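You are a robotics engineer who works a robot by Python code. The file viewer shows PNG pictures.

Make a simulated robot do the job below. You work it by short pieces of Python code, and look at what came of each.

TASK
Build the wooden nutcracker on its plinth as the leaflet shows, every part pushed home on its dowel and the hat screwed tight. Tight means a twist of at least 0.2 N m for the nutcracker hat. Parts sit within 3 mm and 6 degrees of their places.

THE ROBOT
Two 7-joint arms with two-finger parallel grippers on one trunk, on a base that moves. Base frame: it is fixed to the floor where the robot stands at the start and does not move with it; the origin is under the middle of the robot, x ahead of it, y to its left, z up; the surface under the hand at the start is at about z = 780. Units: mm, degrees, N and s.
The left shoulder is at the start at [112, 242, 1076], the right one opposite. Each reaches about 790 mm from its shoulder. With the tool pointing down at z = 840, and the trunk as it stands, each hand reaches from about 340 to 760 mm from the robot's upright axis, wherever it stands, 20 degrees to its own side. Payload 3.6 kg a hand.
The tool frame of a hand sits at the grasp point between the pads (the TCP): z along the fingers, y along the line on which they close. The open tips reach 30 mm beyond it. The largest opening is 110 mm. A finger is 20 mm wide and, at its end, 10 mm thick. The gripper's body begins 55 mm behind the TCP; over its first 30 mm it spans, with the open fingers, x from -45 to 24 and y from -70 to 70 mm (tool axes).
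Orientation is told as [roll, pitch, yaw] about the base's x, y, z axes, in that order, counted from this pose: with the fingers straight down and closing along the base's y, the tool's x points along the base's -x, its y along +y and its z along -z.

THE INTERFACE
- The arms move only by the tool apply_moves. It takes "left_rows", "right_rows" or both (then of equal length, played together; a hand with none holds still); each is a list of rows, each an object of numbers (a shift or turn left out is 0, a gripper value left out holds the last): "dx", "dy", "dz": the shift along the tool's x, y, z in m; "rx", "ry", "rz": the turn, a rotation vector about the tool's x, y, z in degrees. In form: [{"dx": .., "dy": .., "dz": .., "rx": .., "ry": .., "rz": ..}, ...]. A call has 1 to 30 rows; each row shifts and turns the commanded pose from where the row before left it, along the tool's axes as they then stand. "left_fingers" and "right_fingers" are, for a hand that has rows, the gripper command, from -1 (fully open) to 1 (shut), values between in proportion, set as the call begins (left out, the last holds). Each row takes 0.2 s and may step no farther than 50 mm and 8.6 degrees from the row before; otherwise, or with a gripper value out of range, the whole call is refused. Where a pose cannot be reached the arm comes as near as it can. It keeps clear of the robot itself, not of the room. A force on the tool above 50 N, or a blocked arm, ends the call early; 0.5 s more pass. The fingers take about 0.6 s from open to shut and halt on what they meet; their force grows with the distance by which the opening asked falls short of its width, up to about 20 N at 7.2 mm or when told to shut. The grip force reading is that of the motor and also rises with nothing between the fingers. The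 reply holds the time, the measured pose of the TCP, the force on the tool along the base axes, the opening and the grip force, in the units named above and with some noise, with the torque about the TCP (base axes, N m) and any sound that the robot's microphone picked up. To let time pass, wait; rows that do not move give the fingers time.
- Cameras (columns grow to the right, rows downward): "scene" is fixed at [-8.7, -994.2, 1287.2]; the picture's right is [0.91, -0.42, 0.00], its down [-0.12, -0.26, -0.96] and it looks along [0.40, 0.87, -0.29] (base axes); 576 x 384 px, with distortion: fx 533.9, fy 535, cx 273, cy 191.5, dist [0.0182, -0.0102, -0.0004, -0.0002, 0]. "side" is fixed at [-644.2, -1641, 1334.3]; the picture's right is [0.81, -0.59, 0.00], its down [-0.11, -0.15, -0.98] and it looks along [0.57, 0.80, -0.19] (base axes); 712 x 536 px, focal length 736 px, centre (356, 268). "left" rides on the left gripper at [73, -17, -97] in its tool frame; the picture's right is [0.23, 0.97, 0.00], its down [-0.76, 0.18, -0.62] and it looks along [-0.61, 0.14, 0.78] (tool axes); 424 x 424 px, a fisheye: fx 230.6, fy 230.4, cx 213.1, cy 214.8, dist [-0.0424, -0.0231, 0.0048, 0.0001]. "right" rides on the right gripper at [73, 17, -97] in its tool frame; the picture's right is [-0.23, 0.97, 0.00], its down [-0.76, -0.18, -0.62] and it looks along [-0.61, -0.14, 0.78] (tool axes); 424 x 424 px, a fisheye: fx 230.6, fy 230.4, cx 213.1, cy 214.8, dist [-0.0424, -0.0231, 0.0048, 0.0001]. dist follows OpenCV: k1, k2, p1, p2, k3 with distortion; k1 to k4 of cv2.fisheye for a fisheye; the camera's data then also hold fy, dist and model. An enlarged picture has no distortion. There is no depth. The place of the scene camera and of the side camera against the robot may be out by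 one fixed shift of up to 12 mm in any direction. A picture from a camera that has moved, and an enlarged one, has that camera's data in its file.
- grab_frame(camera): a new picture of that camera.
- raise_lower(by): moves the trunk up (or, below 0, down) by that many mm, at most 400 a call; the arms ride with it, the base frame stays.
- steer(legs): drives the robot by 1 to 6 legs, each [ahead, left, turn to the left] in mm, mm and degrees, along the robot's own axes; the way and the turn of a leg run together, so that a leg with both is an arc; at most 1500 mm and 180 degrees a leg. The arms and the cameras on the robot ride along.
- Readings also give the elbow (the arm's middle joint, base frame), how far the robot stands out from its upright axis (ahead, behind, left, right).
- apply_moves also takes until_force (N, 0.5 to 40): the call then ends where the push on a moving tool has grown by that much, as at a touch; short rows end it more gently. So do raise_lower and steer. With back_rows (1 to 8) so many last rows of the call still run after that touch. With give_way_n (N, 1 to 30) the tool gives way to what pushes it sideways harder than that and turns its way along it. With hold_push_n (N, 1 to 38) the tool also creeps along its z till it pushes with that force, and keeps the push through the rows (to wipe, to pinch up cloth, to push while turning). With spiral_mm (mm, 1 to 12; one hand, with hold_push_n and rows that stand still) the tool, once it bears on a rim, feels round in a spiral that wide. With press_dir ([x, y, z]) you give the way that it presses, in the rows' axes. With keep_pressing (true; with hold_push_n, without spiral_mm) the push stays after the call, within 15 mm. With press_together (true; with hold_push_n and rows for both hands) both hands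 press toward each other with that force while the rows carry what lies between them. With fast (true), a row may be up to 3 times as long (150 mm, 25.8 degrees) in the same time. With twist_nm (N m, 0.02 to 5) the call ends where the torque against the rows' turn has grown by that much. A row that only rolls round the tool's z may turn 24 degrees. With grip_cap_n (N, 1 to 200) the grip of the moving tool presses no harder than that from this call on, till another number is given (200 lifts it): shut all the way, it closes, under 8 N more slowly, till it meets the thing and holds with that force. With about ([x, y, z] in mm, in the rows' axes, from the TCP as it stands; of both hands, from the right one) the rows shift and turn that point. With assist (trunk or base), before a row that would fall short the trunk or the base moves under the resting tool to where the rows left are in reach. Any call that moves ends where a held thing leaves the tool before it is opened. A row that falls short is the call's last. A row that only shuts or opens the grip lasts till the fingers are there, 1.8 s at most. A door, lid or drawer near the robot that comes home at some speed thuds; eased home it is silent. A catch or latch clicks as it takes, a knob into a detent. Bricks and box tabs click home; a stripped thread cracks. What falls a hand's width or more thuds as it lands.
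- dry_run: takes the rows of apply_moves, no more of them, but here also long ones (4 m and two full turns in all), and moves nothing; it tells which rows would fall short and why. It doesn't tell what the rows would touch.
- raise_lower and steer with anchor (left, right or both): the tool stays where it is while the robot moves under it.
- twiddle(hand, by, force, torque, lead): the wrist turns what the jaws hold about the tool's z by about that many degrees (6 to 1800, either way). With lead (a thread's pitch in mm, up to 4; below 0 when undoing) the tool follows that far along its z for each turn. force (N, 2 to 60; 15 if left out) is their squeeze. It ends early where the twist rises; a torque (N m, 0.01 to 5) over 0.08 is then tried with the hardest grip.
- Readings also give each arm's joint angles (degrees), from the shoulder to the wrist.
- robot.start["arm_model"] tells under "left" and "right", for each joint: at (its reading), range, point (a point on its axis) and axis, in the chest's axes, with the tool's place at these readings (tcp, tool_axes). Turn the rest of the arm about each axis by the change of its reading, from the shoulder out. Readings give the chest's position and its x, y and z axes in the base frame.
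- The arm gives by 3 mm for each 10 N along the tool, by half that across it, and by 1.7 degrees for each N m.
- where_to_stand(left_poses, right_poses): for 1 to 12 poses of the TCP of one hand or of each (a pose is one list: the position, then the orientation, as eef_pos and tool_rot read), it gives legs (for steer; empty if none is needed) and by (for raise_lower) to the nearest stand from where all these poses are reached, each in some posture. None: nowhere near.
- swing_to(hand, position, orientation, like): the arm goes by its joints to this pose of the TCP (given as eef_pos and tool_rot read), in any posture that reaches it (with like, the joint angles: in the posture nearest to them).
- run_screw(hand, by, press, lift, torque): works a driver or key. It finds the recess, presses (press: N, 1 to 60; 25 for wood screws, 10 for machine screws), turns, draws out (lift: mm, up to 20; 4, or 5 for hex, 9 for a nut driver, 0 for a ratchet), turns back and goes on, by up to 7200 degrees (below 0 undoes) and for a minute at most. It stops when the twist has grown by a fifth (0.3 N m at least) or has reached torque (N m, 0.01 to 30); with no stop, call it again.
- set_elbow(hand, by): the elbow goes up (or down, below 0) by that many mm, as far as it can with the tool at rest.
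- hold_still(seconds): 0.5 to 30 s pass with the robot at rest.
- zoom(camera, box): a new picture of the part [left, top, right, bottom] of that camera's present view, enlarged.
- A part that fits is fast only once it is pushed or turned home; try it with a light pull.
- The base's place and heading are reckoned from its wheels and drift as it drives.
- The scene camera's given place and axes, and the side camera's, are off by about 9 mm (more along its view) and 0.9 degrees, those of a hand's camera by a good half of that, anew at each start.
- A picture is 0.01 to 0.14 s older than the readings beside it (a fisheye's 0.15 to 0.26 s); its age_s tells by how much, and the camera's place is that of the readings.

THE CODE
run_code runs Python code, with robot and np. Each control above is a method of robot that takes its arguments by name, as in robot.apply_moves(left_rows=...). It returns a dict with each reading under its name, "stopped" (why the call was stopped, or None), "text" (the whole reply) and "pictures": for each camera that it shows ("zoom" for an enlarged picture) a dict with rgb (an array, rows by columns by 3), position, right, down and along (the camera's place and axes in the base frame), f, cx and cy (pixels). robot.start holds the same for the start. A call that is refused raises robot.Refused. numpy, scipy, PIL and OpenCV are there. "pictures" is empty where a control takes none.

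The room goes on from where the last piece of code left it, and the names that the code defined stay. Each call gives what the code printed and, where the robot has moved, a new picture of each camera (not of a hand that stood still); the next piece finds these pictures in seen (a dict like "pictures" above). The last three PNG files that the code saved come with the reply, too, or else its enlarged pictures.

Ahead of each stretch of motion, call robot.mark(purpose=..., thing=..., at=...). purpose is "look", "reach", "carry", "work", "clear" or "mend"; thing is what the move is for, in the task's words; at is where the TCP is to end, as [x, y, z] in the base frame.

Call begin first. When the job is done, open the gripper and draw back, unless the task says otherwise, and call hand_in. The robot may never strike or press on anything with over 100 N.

Request:
begin()

```text
The code runs in /workdir/runs/start0.
time: 0.0
left_eef_pos: [513.1, 289.9, 1098.5]
left_tool_rot: [-0.1, 0.0, 0.1]
left_ft_force: [-0.1, 0.3, -0.2]
left_ft_torque: [-0.01, -0.03, 0.04]
left_grip_width: 110.4
left_finger_force: 0.1
left_joint angles: [139.2, 50.3, -98.6, 93.2, 163.7, -135.4, 95.4]
left_elbow: [298.0, 460.0, 1197.0]
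right_eef_pos: [460.3, -133.1, 1083.2]
right_tool_rot: [0.0, 0.0, -0.1]
right_ft_force: [0.9, -0.1, -0.1]
right_ft_torque: [0.01, -0.01, 0.02]
right_grip_width: 110.0
right_finger_force: 0.0
right_joint angles: [139.4, 34.2, -95.9, 104.4, -99.2, 118.5, -149.7]
right_elbow: [340.9, -391.9, 1229.6]
trunk travel left (down, up): [-194.0, 569.0]
robot x, y, heading: [3.1, 0.1, 0.2]
stands out: [564.0, 271.0, 533.0, 456.0]
chest position: [94.0, -0.1, 1081.0]
chest axes: [[0.9658, 0.0, -0.2593], [0.0, 1.0, -0.0001], [0.2593, 0.0001, 0.9658]]
at 0 s; pictures: scene, right, left, side
```

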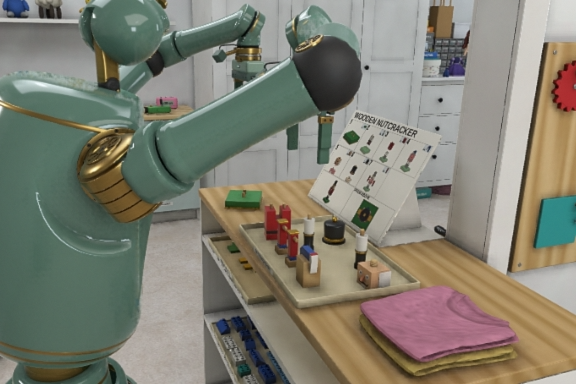

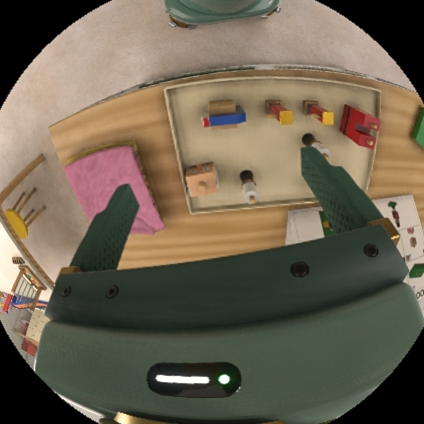

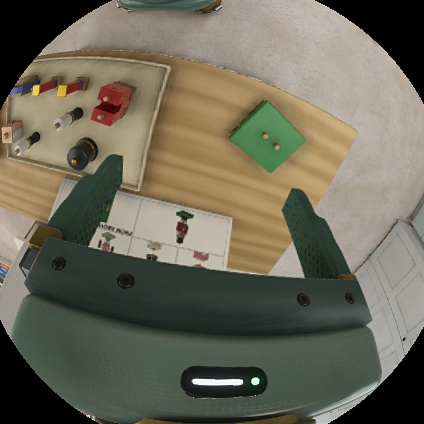

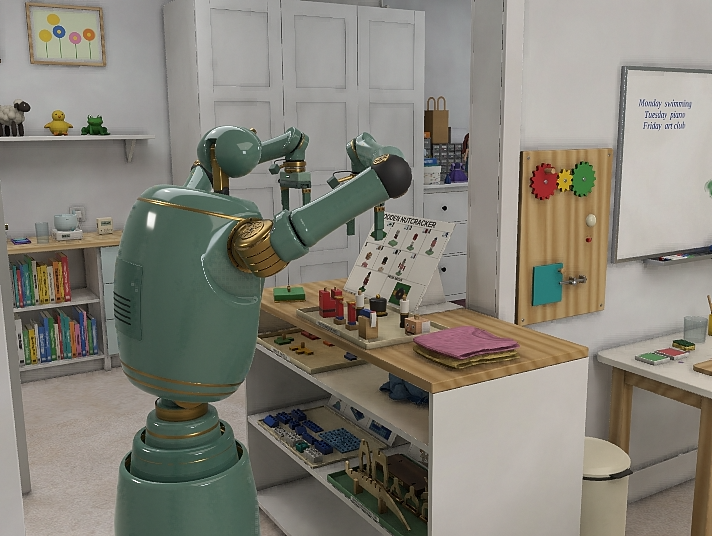

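```python
from PIL import Image
import cv2, json
def save(p,name,scale=1):
    im=Image.fromarray(np.asarray(p['rgb']).astype(np.uint8))
    if scale!=1: im=im.resize((int(im.width*scale),int(im.height*scale)),Image.LANCZOS)
    im.save(name)
print(robot.start.keys())
for k,v in robot.start['pictures'].items():
    print(k,{a:(b if a!='rgb' else b.shape) for a,b in v.items()})
print(robot.start['arm_model'])
z1=robot.zoom(camera='scene',box=[305,105,445,245])
p=z1['pictures']['zoom']; print({a:(b if a!='rgb' else b.shape) for a,b in p.items()})
save(p,'a.png')
z2=robot.zoom(camera='scene',box=[255,190,405,310]); save(z2['pictures']['zoom'],'b.png')
z3=robot.zoom(camera='side',box=[345,205,460,320]); save(z3['pictures']['zoom'],'c.png')
```

```text
dict_keys(['stopped', 'text', 'time', 'left_eef_pos', 'left_tool_rot', 'left_ft_force', 'left_ft_torque', 'left_grip_width', 'left_finger_force', 'left_joint angles', 'left_elbow', 'right_eef_pos', 'right_tool_rot', 'right_ft_force', 'right_ft_torque', 'right_grip_width', 'right_finger_force', 'right_joint angles', 'right_elbow', 'trunk travel left (down, up)', 'robot x, y, heading', 'stands out', 'chest position', 'chest axes', 'pictures', 'arm_model'])
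scene {'position': array([  -8.7, -994.2, 1287.2]), 'right': array([ 0.9072, -0.4207,  0.    ]), 'down': array([-0.1217, -0.2625, -0.9572]), 'along': array([ 0.4027,  0.8684, -0.2893]), 'f': 533.9, 'cx': 273.0, 'cy': 191.5, 'fy': 535.0, 'dist': array([ 0.0182, -0.0102, -0.0004, -0.0002,  0.    ]), 'model': 'radial', 'age_s': 0.037, 'rgb': (384, 576, 3)}
right {'position': array([ 386.6, -116. , 1180.6]), 'right': array([0.228 , 0.9736, 0.    ]), 'down': array([ 0.7623, -0.1785,  0.6222]), 'along': array([ 0.6058, -0.1419, -0.7829]), 'f': 230.6, 'cx': 213.1, 'cy': 214.8, 'fy': 230.4, 'dist': array([-0.0424, -0.0231,  0.0048,  0.0001]), 'model': 'fisheye', 'age_s': 0.195, 'rgb': (424, 424, 3)}
left {'position': array([ 439.1,  273.4, 1196.2]), 'right': array([-2.276e-01,  9.738e-01,  9.000e-04]), 'down': array([0.762 , 0.1775, 0.6227]), 'along': array([ 0.6062,  0.1424, -0.7824]), 'f': 230.6, 'cx': 213.1, 'cy': 214.8, 'fy': 230.4, 'dist': array([-0.0424, -0.0231,  0.0048,  0.0001]), 'model': 'fisheye', 'age_s': 0.193, 'rgb': (424, 424, 3)}
side {'position': array([ -644.2, -1641. ,  1334.3]), 'right': array([ 0.811 , -0.5851,  0.    ]), 'down': array([-0.109 , -0.151 , -0.9825]), 'along': array([ 0.5748,  0.7968, -0.1863]), 'f': 736.3, 'cx': 356.0, 'cy': 268.0, 'age_s': 0.021, 'rgb': (536, 712, 3)}
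{'left': {'at': [139.23, 50.31, -98.57, 93.22, 163.74, -135.42, 95.35], 'range': [[-66.0, 170.0], [-23.0, 147.0], [-147.0, 147.0], [2.0, 144.0], [-164.0, 164.0], [-164.0, 164.0], [-172.0, 172.0]], 'point': [[19.2, 173.6, 0.1], [19.2, 241.6, 0.1], [58.2, 313.7, 45.5], [167.0, 463.3, 165.1], [234.1, 422.6, 221.6], [348.6, 290.6, 310.0], [362.9, 290.6, 256.9]], 'axis': [[0.0, -1.0, -0.0001], [-0.7578, -0.0001, 0.6525], [-0.4167, -0.7695, -0.484], [0.6745, 0.0953, -0.7321], [-0.585, 0.6738, -0.4513], [-0.9625, 0.0802, 0.2591], [-0.2597, 0.0001, 0.9657]], 'slides': [False, False, False, False, False, False, False], 'tcp': [398.0, 290.6, 126.5], 'tool_axes': [[-0.9657, -0.0008, -0.2597], [-0.0007, 1.0, -0.0003], [0.2597, -0.0001, -0.9657]]}, 'right': {'at': [139.36, 34.21, -95.86, 104.42, -99.21, 118.53, -149.66], 'range': [[-66.0, 170.0], [-23.0, 147.0], [-147.0, 147.0], [2.0, 144.0], [-164.0, 164.0], [-164.0, 164.0], [-172.0, 172.0]], 'point': [[19.2, -173.8, 0.1], [19.2, -241.8, 0.1], [69.6, -294.4, 58.9], [200.0, -393.2, 206.5], [245.5, -316.8, 244.4], [303.0, -133.3, 281.7], [317.2, -133.3, 228.6]], 'axis': [[0.0, -1.0, -0.0001], [0.7593, 0.0001, -0.6508], [0.5382, -0.5623, 0.6279], [-0.7179, 0.0844, 0.691], [0.2936, 0.9367, 0.1906], [-0.2931, 0.7472, -0.5965], [0.2591, 0.0, -0.9659]], 'slides': [False, False, False, False, False, False, False], 'tcp': [352.2, -133.3, 98.2], 'tool_axes': [[-0.9659, -0.0003, -0.2591], [-0.0003, 1.0, -0.0001], [0.2591, 0.0, -0.9659]]}}
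{'position': array([  -8.7, -994.2, 1287.2]), 'right': array([ 0.9072, -0.4207,  0.    ]), 'down': array([-0.1217, -0.2625, -0.9572]), 'along': array([ 0.4027,  0.8684, -0.2893]), 'f': 1468.5, 'cx': 7.7, 'cy': 237.1, 'age_s': 0.037, 'rgb': (384, 576, 3)}
at 0 s; pictures: a.png, b.png, c.png
```

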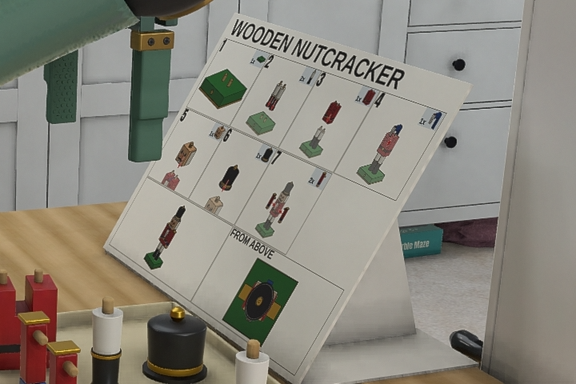

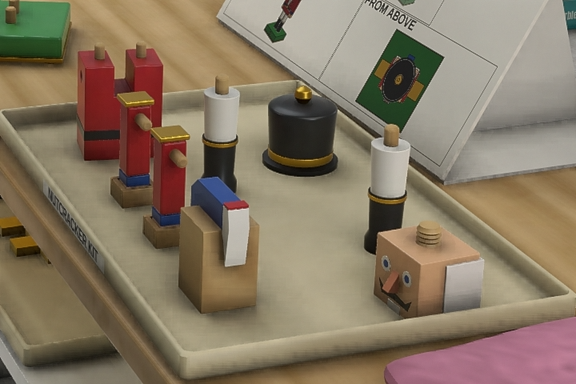

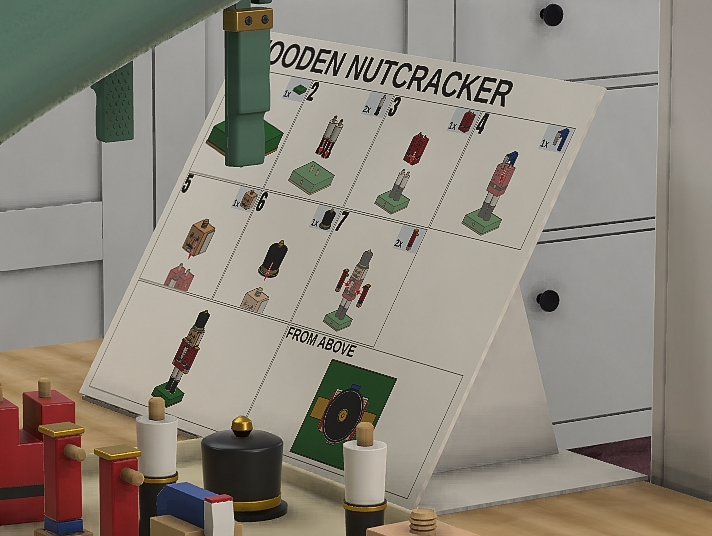

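```python
def zm(cam,box,name=None,scale=1):
    p=robot.zoom(camera=cam,box=box)['pictures']['zoom']
    if name: save(p,name,scale)
    return p
zm('scene',[338,115,398,175],'a.png',2)
zm('scene',[380,125,440,185],'b.png',2)
zm('scene',[322,150,392,210],'c.png',2)
```

```text
at 0 s; pictures: a.png, b.png, c.png
```

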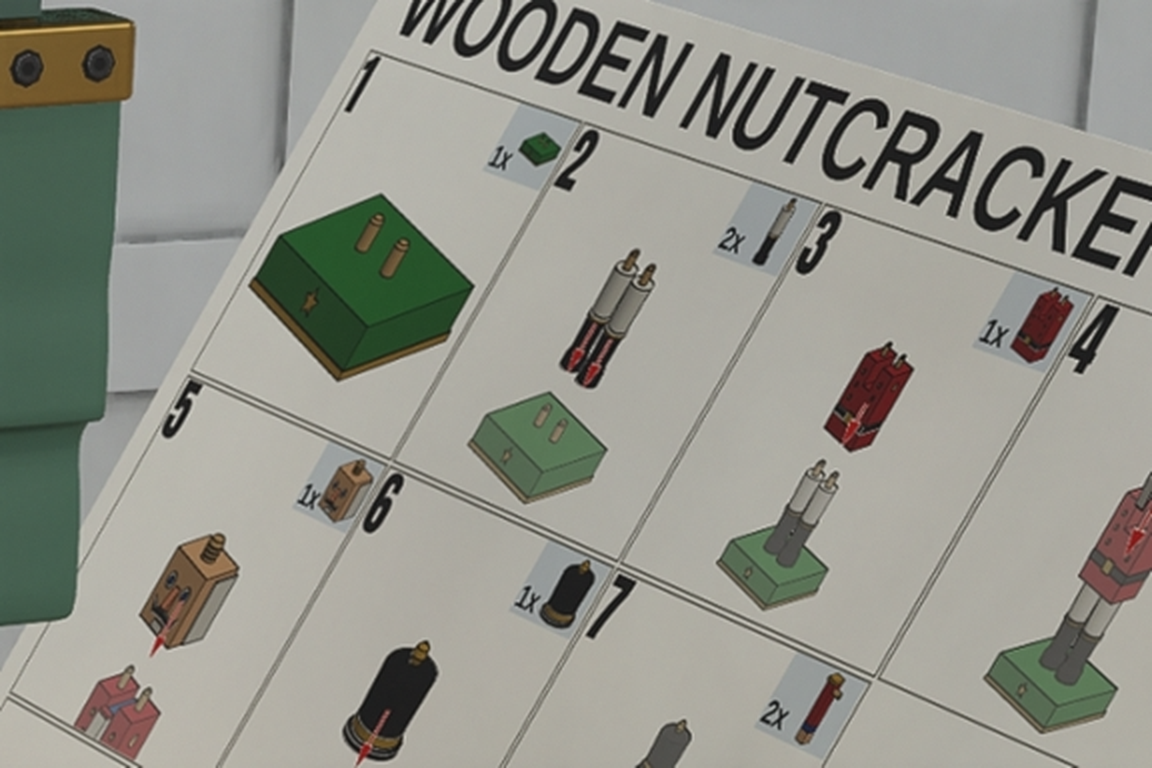

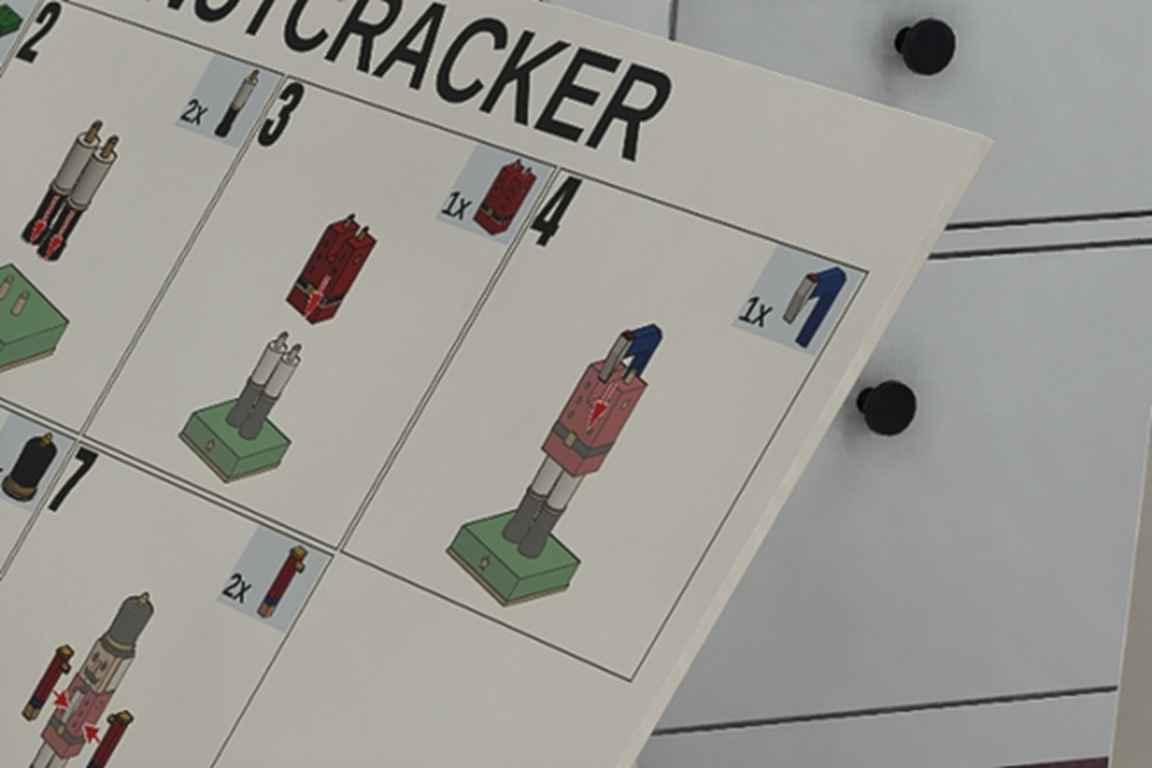

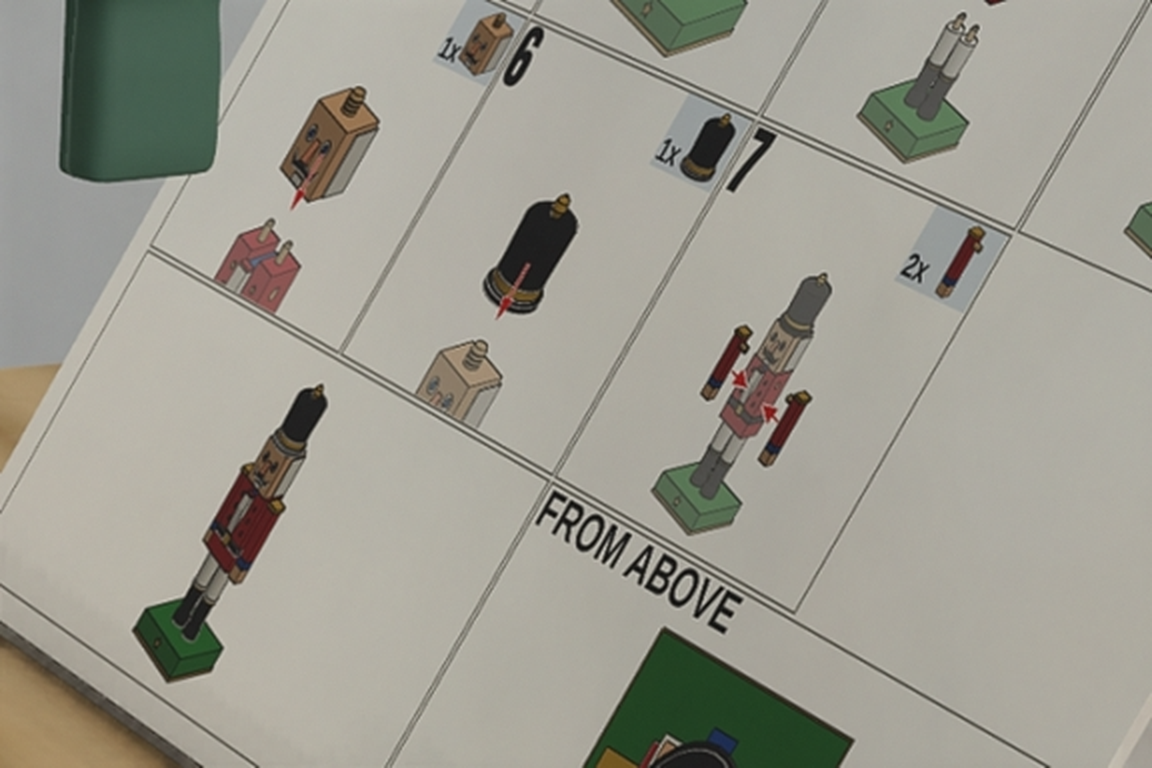

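```python
zm('side',[385,215,450,260],'a.png',2)
zm('side',[360,238,425,283],'b.png',2)
zm('side',[350,265,425,315],'c.png',2)
```

```text
at 0 s; pictures: a.png, b.png, c.png
```

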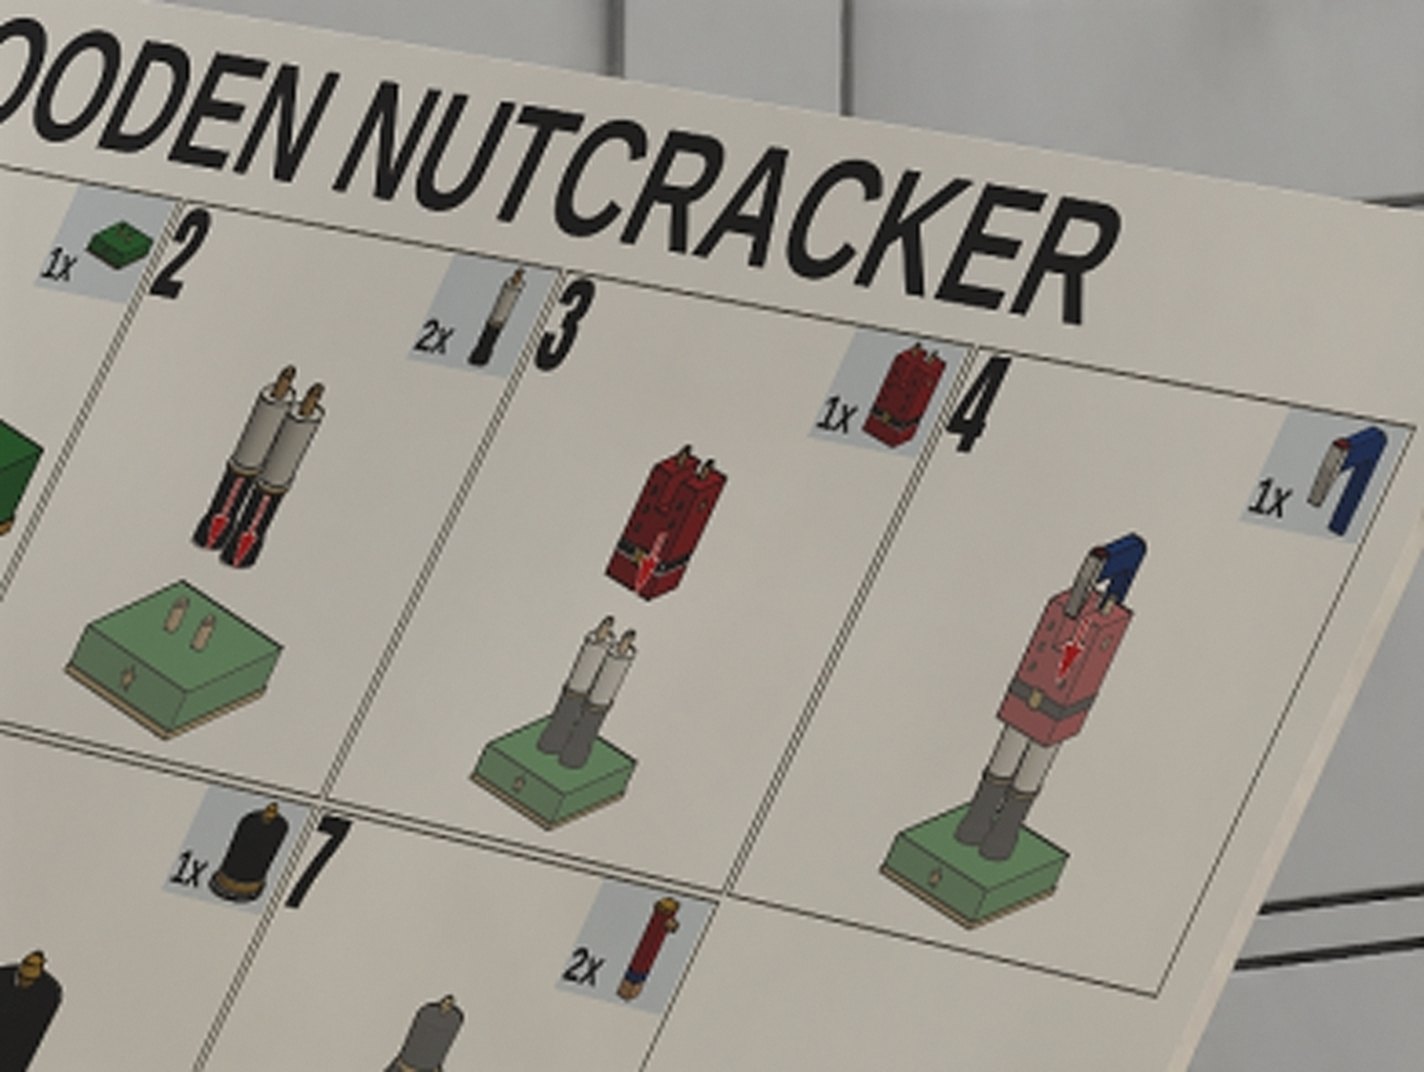

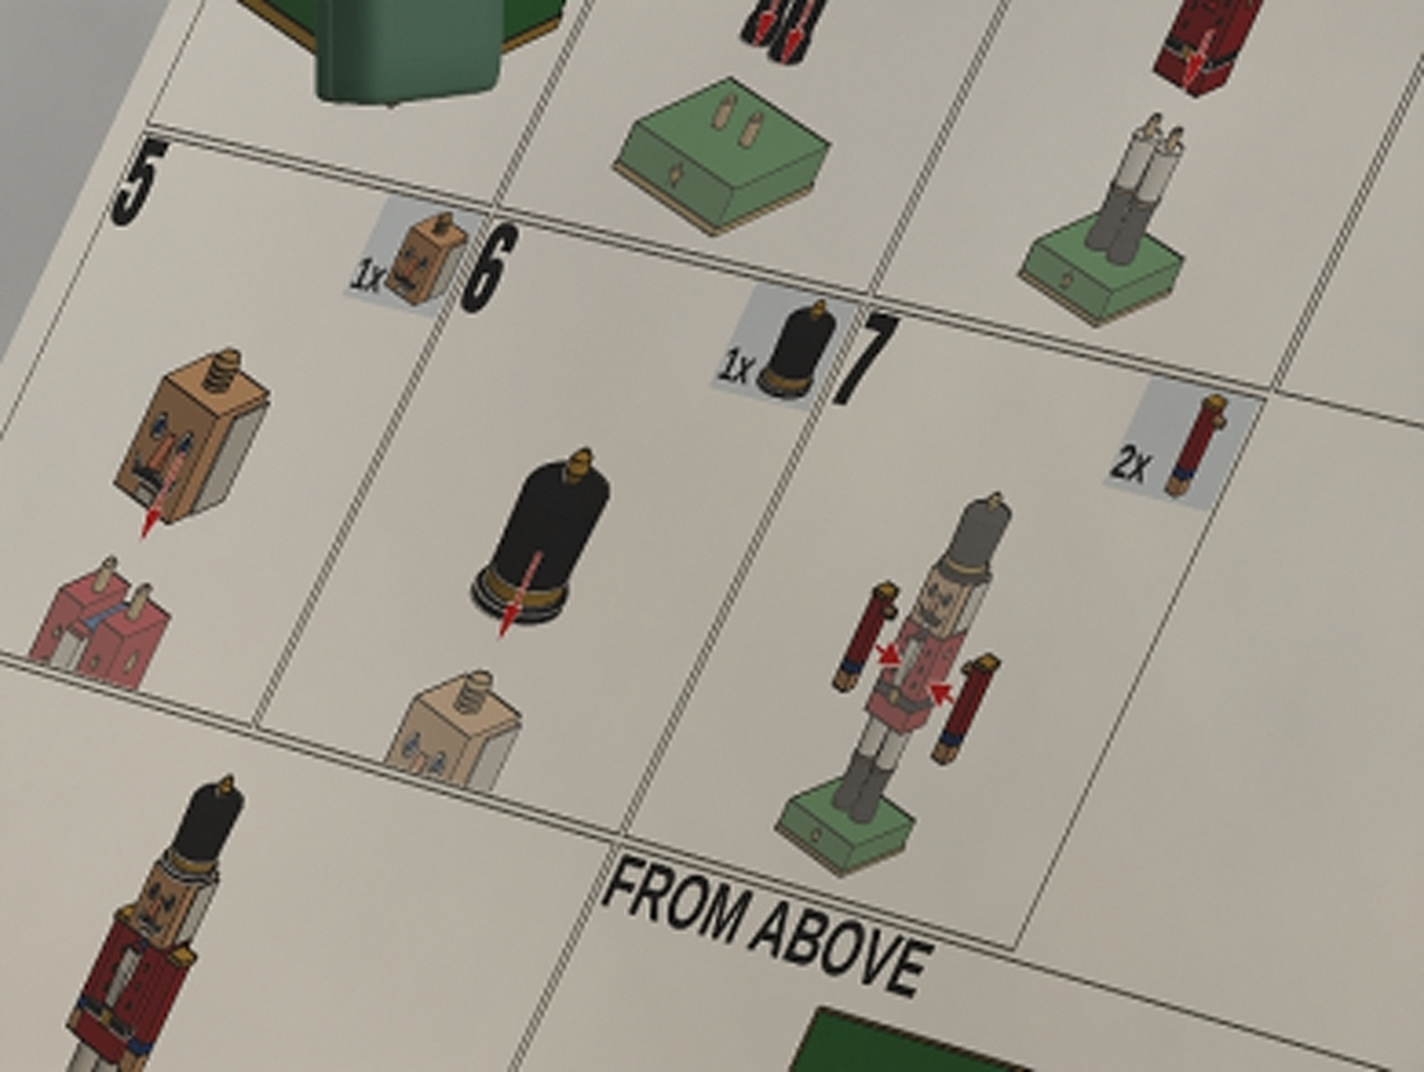

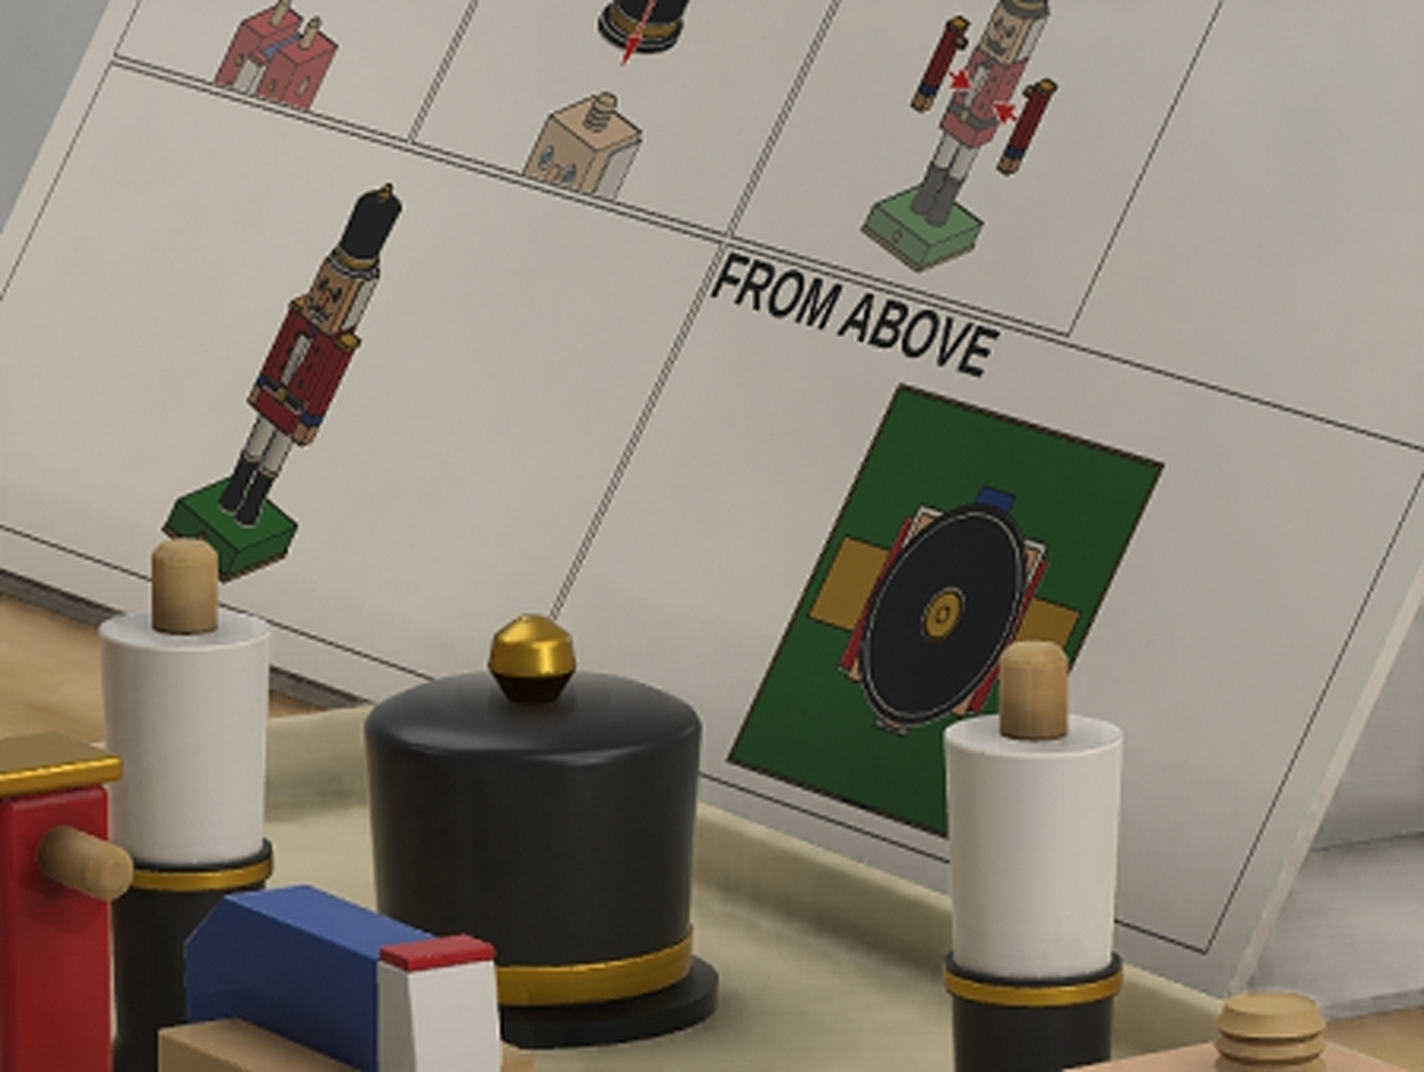

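```python
P={}
P['sc_pl']=zm('scene',[215,180,275,220],'a.png',2)
P['sc_torso']=zm('scene',[255,198,330,268],'b.png',2)
P['sc_head']=zm('scene',[290,225,400,298],'c.png',2)
```

```text
at 0 s; pictures: a.png, b.png, c.png
```

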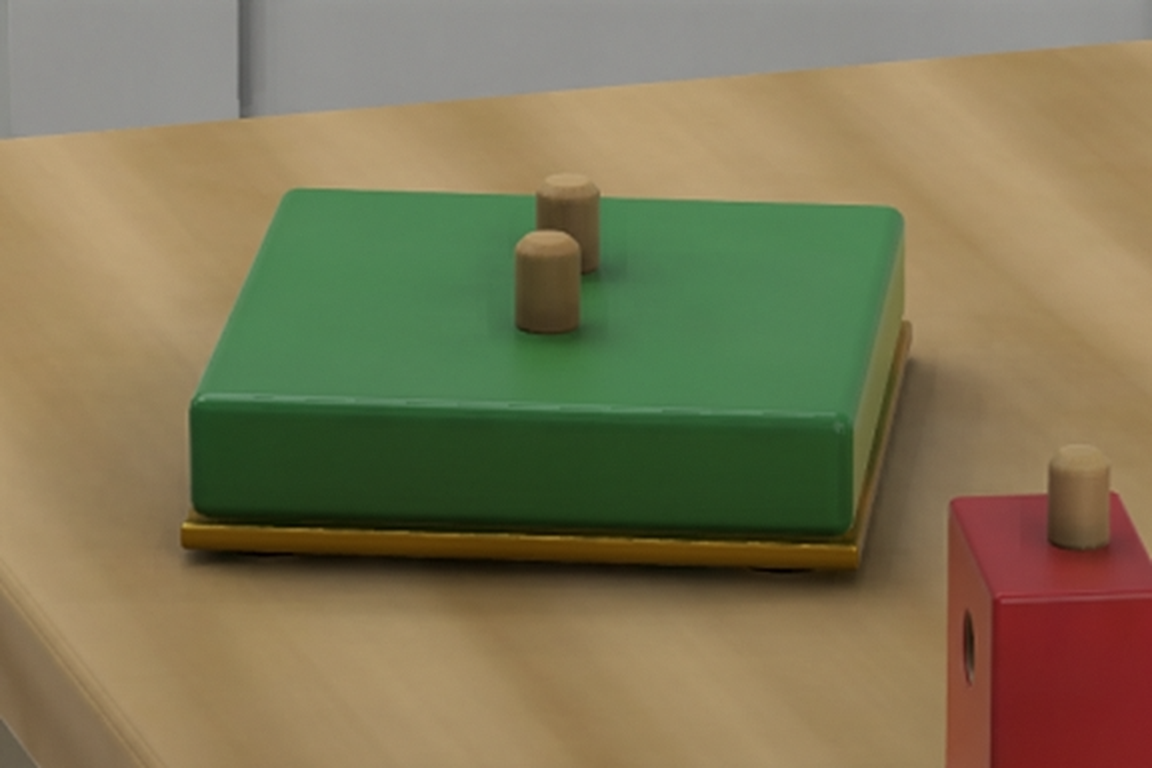

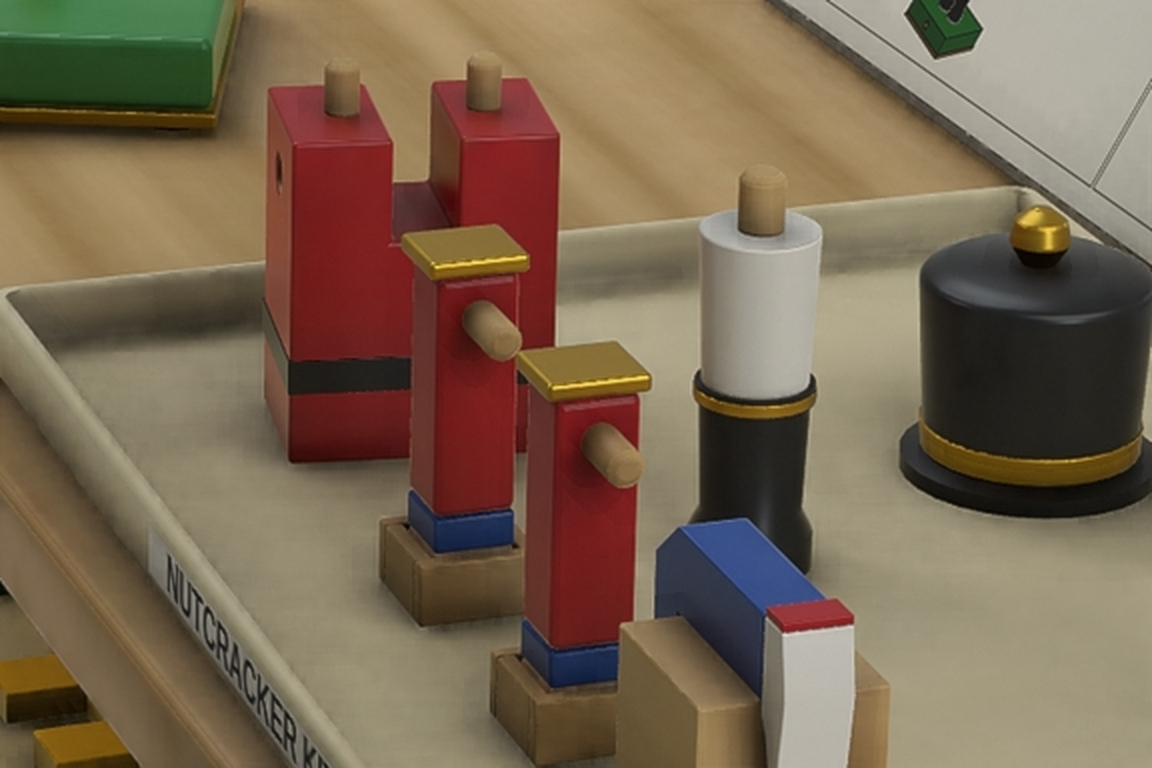

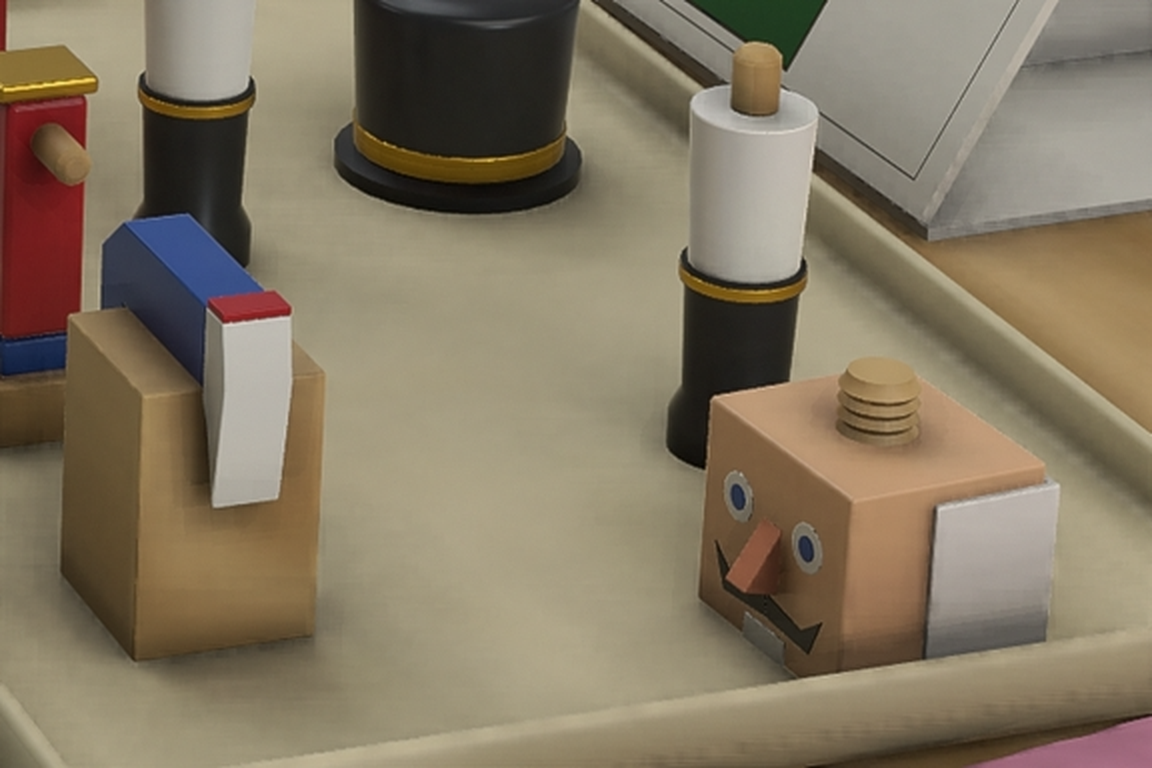

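```python
P['si_pl']=zm('side',[260,275,320,315],'a.png',2)
P['si_torso']=zm('side',[310,280,385,345],'b.png',2)
P['si_head']=zm('side',[350,285,440,350],'c.png',2)
```

```text
at 0 s; pictures: a.png, b.png, c.png
```

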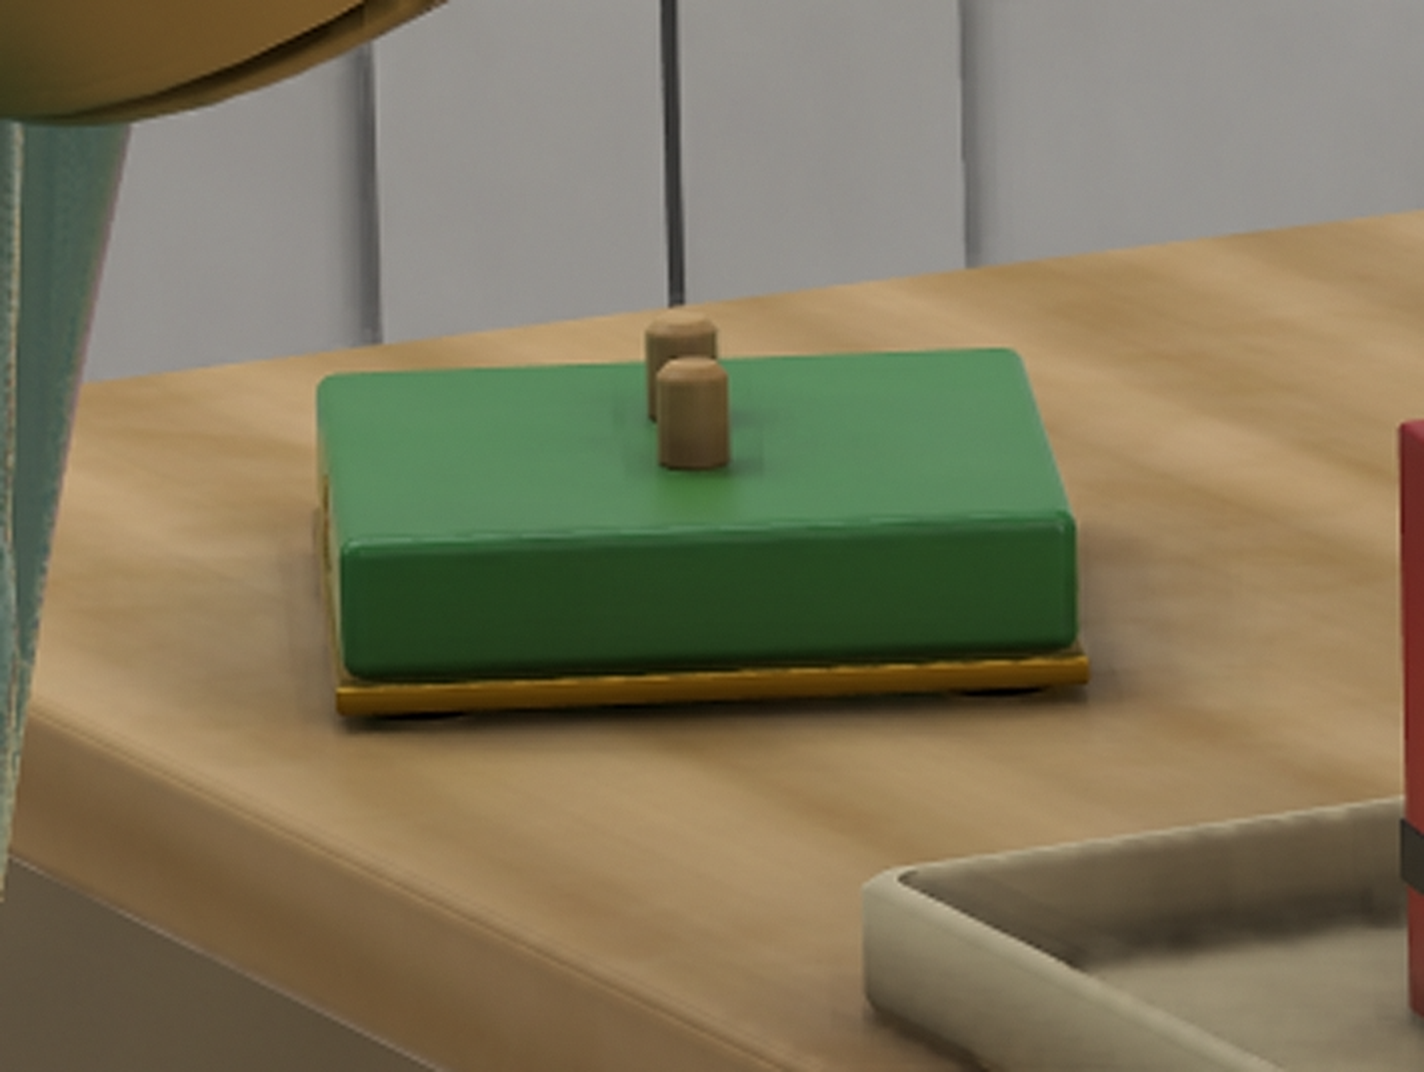

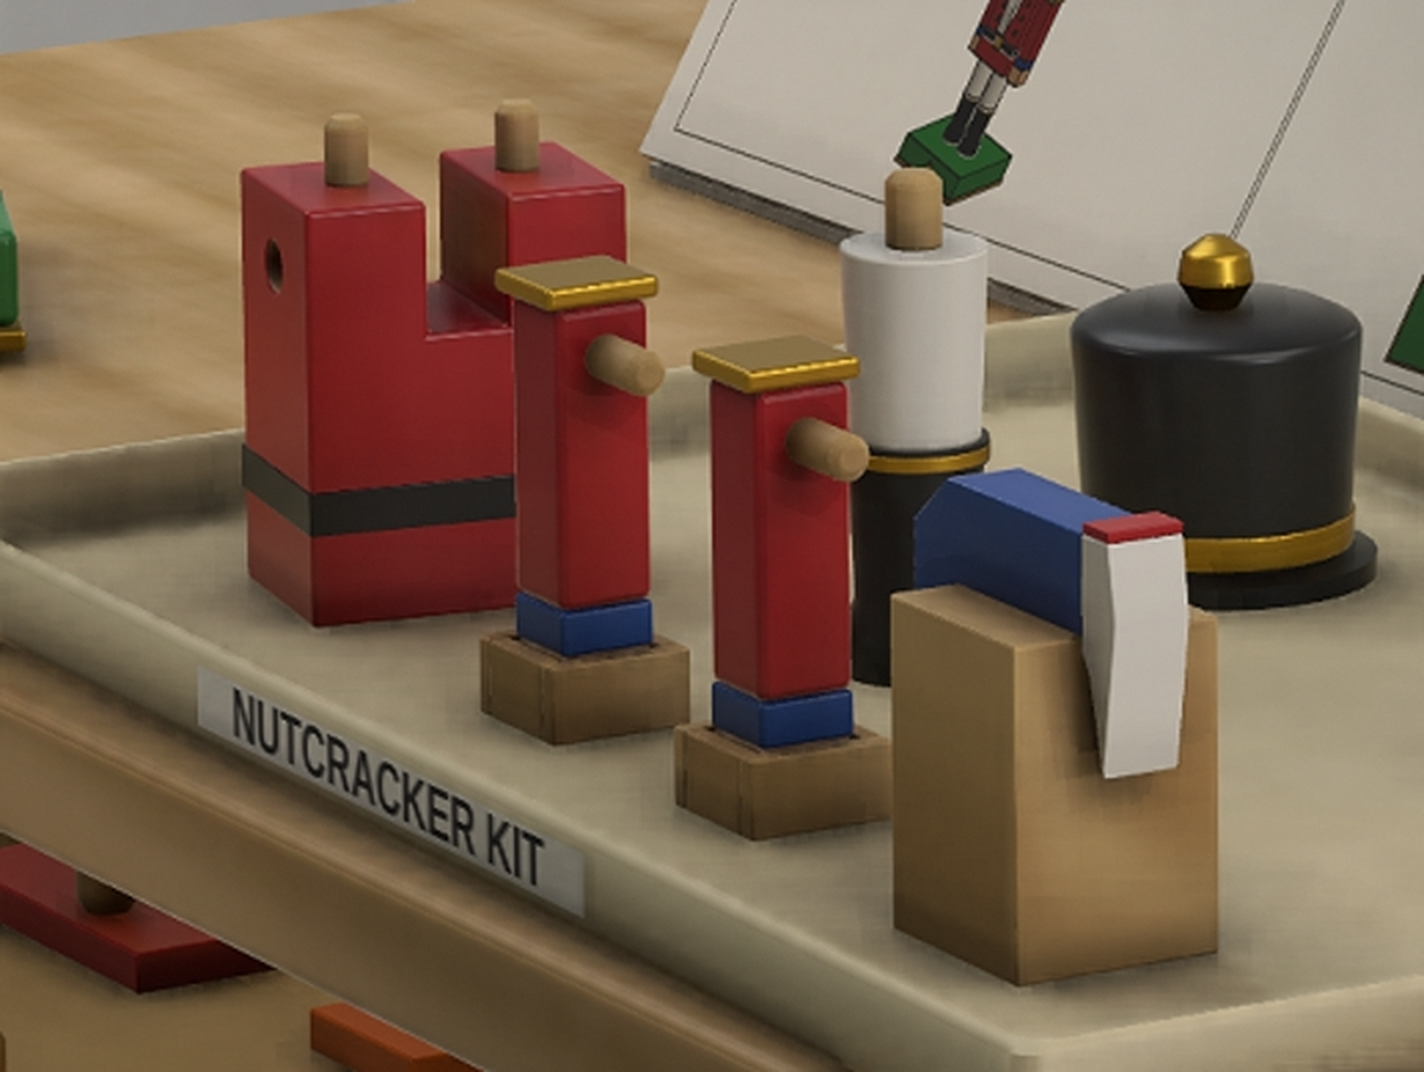

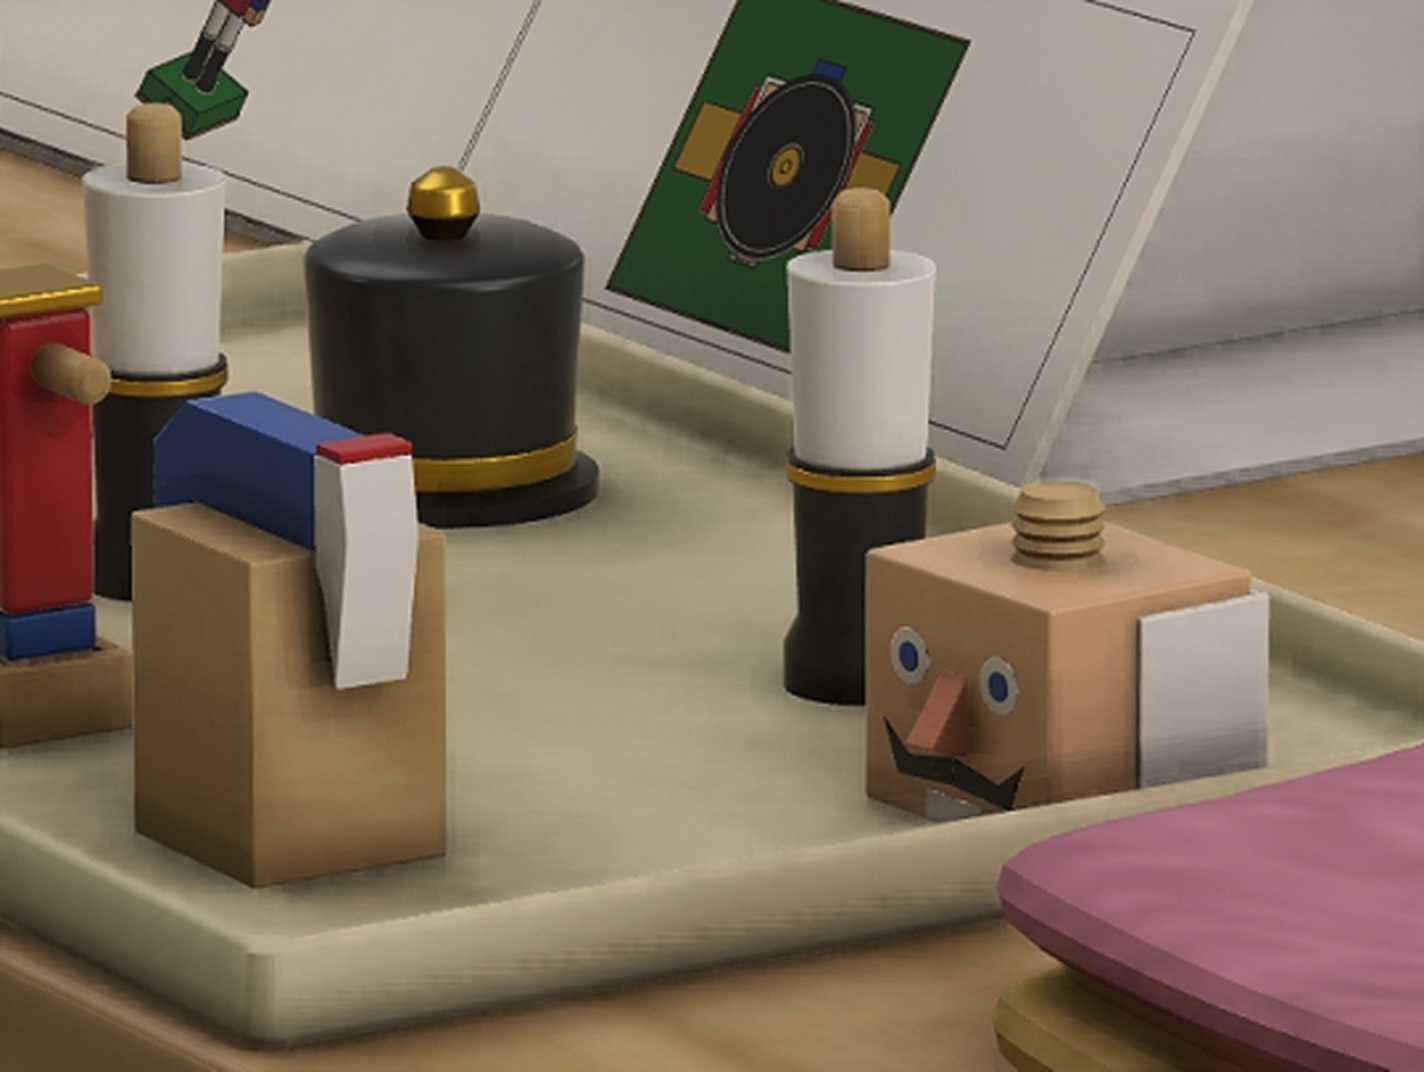

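```python
P['l_pl']=zm('left',[220,85,320,185],'a.png',2)
P['l_torso']=zm('left',[40,70,150,180],'b.png',2)
P['r_all']=zm('right',[170,60,390,220],'c.png',2)
for k,p in P.items(): print(k,{a:(np.round(b,3) if a!='rgb' else b.shape) for a,b in p.items()})
```

```text
sc_pl {'position': array([  -8.7, -994.2, 1287.2]), 'right': array([ 0.907, -0.421,  0.   ]), 'down': array([-0.122, -0.262, -0.957]), 'along': array([ 0.403,  0.868, -0.289]), 'f': np.float64(5122.1), 'cx': np.float64(556.5), 'cy': np.float64(110.3), 'age_s': np.float64(0.037), 'rgb': (384, 576, 3)}
sc_torso {'position': array([  -8.7, -994.2, 1287.2]), 'right': array([ 0.907, -0.421,  0.   ]), 'down': array([-0.122, -0.262, -0.957]), 'along': array([ 0.403,  0.868, -0.289]), 'f': np.float64(2936.9), 'cx': np.float64(180.7), 'cy': np.float64(-35.8), 'age_s': np.float64(0.037), 'rgb': (384, 576, 3)}
sc_head {'position': array([  -8.7, -994.2, 1287.2]), 'right': array([ 0.907, -0.421,  0.   ]), 'down': array([-0.122, -0.262, -0.957]), 'along': array([ 0.403,  0.868, -0.289]), 'f': np.float64(2798.5), 'cx': np.float64(-89.2), 'cy': np.float64(-174.0), 'age_s': np.float64(0.037), 'rgb': (384, 576, 3)}
si_pl {'position': array([ -644.2, -1641. ,  1334.3]), 'right': array([ 0.811, -0.585,  0.   ]), 'down': array([-0.109, -0.151, -0.982]), 'along': array([ 0.575,  0.797, -0.186]), 'f': np.float64(8737.7), 'cx': np.float64(1139.2), 'cy': np.float64(-52.4), 'age_s': np.float64(0.021), 'rgb': (536, 712, 3)}
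si_torso {'position': array([ -644.2, -1641. ,  1334.3]), 'right': array([ 0.811, -0.585,  0.   ]), 'down': array([-0.109, -0.151, -0.982]), 'along': array([ 0.575,  0.797, -0.186]), 'f': np.float64(6071.8), 'cx': np.float64(426.1), 'cy': np.float64(-99.0), 'age_s': np.float64(0.021), 'rgb': (536, 712, 3)}
si_head {'position': array([ -644.2, -1641. ,  1334.3]), 'right': array([ 0.811, -0.585,  0.   ]), 'down': array([-0.109, -0.151, -0.982]), 'along': array([ 0.575,  0.797, -0.186]), 'f': np.float64(5825.1), 'cx': np.float64(47.5), 'cy': np.float64(-123.6), 'age_s': np.float64(0.021), 'rgb': (536, 712, 3)}
l_pl {'position': array([ 439.1,  273.4, 1196.2]), 'right': array([-0.228,  0.974,  0.001]), 'down': array([0.762, 0.178, 0.623]), 'along': array([ 0.606,  0.142, -0.782]), 'f': np.float64(715.3), 'cx': np.float64(-11.9), 'cy': np.float64(517.1), 'age_s': np.float64(0.193), 'rgb': (424, 424, 3)}
l_torso {'position': array([ 439.1,  273.4, 1196.2]), 'right': array([-0.228,  0.974,  0.001]), 'down': array([0.762, 0.178, 0.623]), 'along': array([ 0.606,  0.142, -0.782]), 'f': np.float64(401.7), 'cx': np.float64(537.9), 'cy': np.float64(468.6), 'age_s': np.float64(0.193), 'rgb': (424, 424, 3)}
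r_all {'position': array([ 386.6, -116. , 1180.6]), 'right': array([0.228, 0.974, 0.   ]), 'down': array([ 0.762, -0.178,  0.622]), 'along': array([ 0.606, -0.142, -0.783]), 'f': np.float64(244.9), 'cx': np.float64(57.0), 'cy': np.float64(368.7), 'age_s': np.float64(0.195), 'rgb': (424, 424, 3)}
at 0 s; pictures: a.png, b.png, c.png
```

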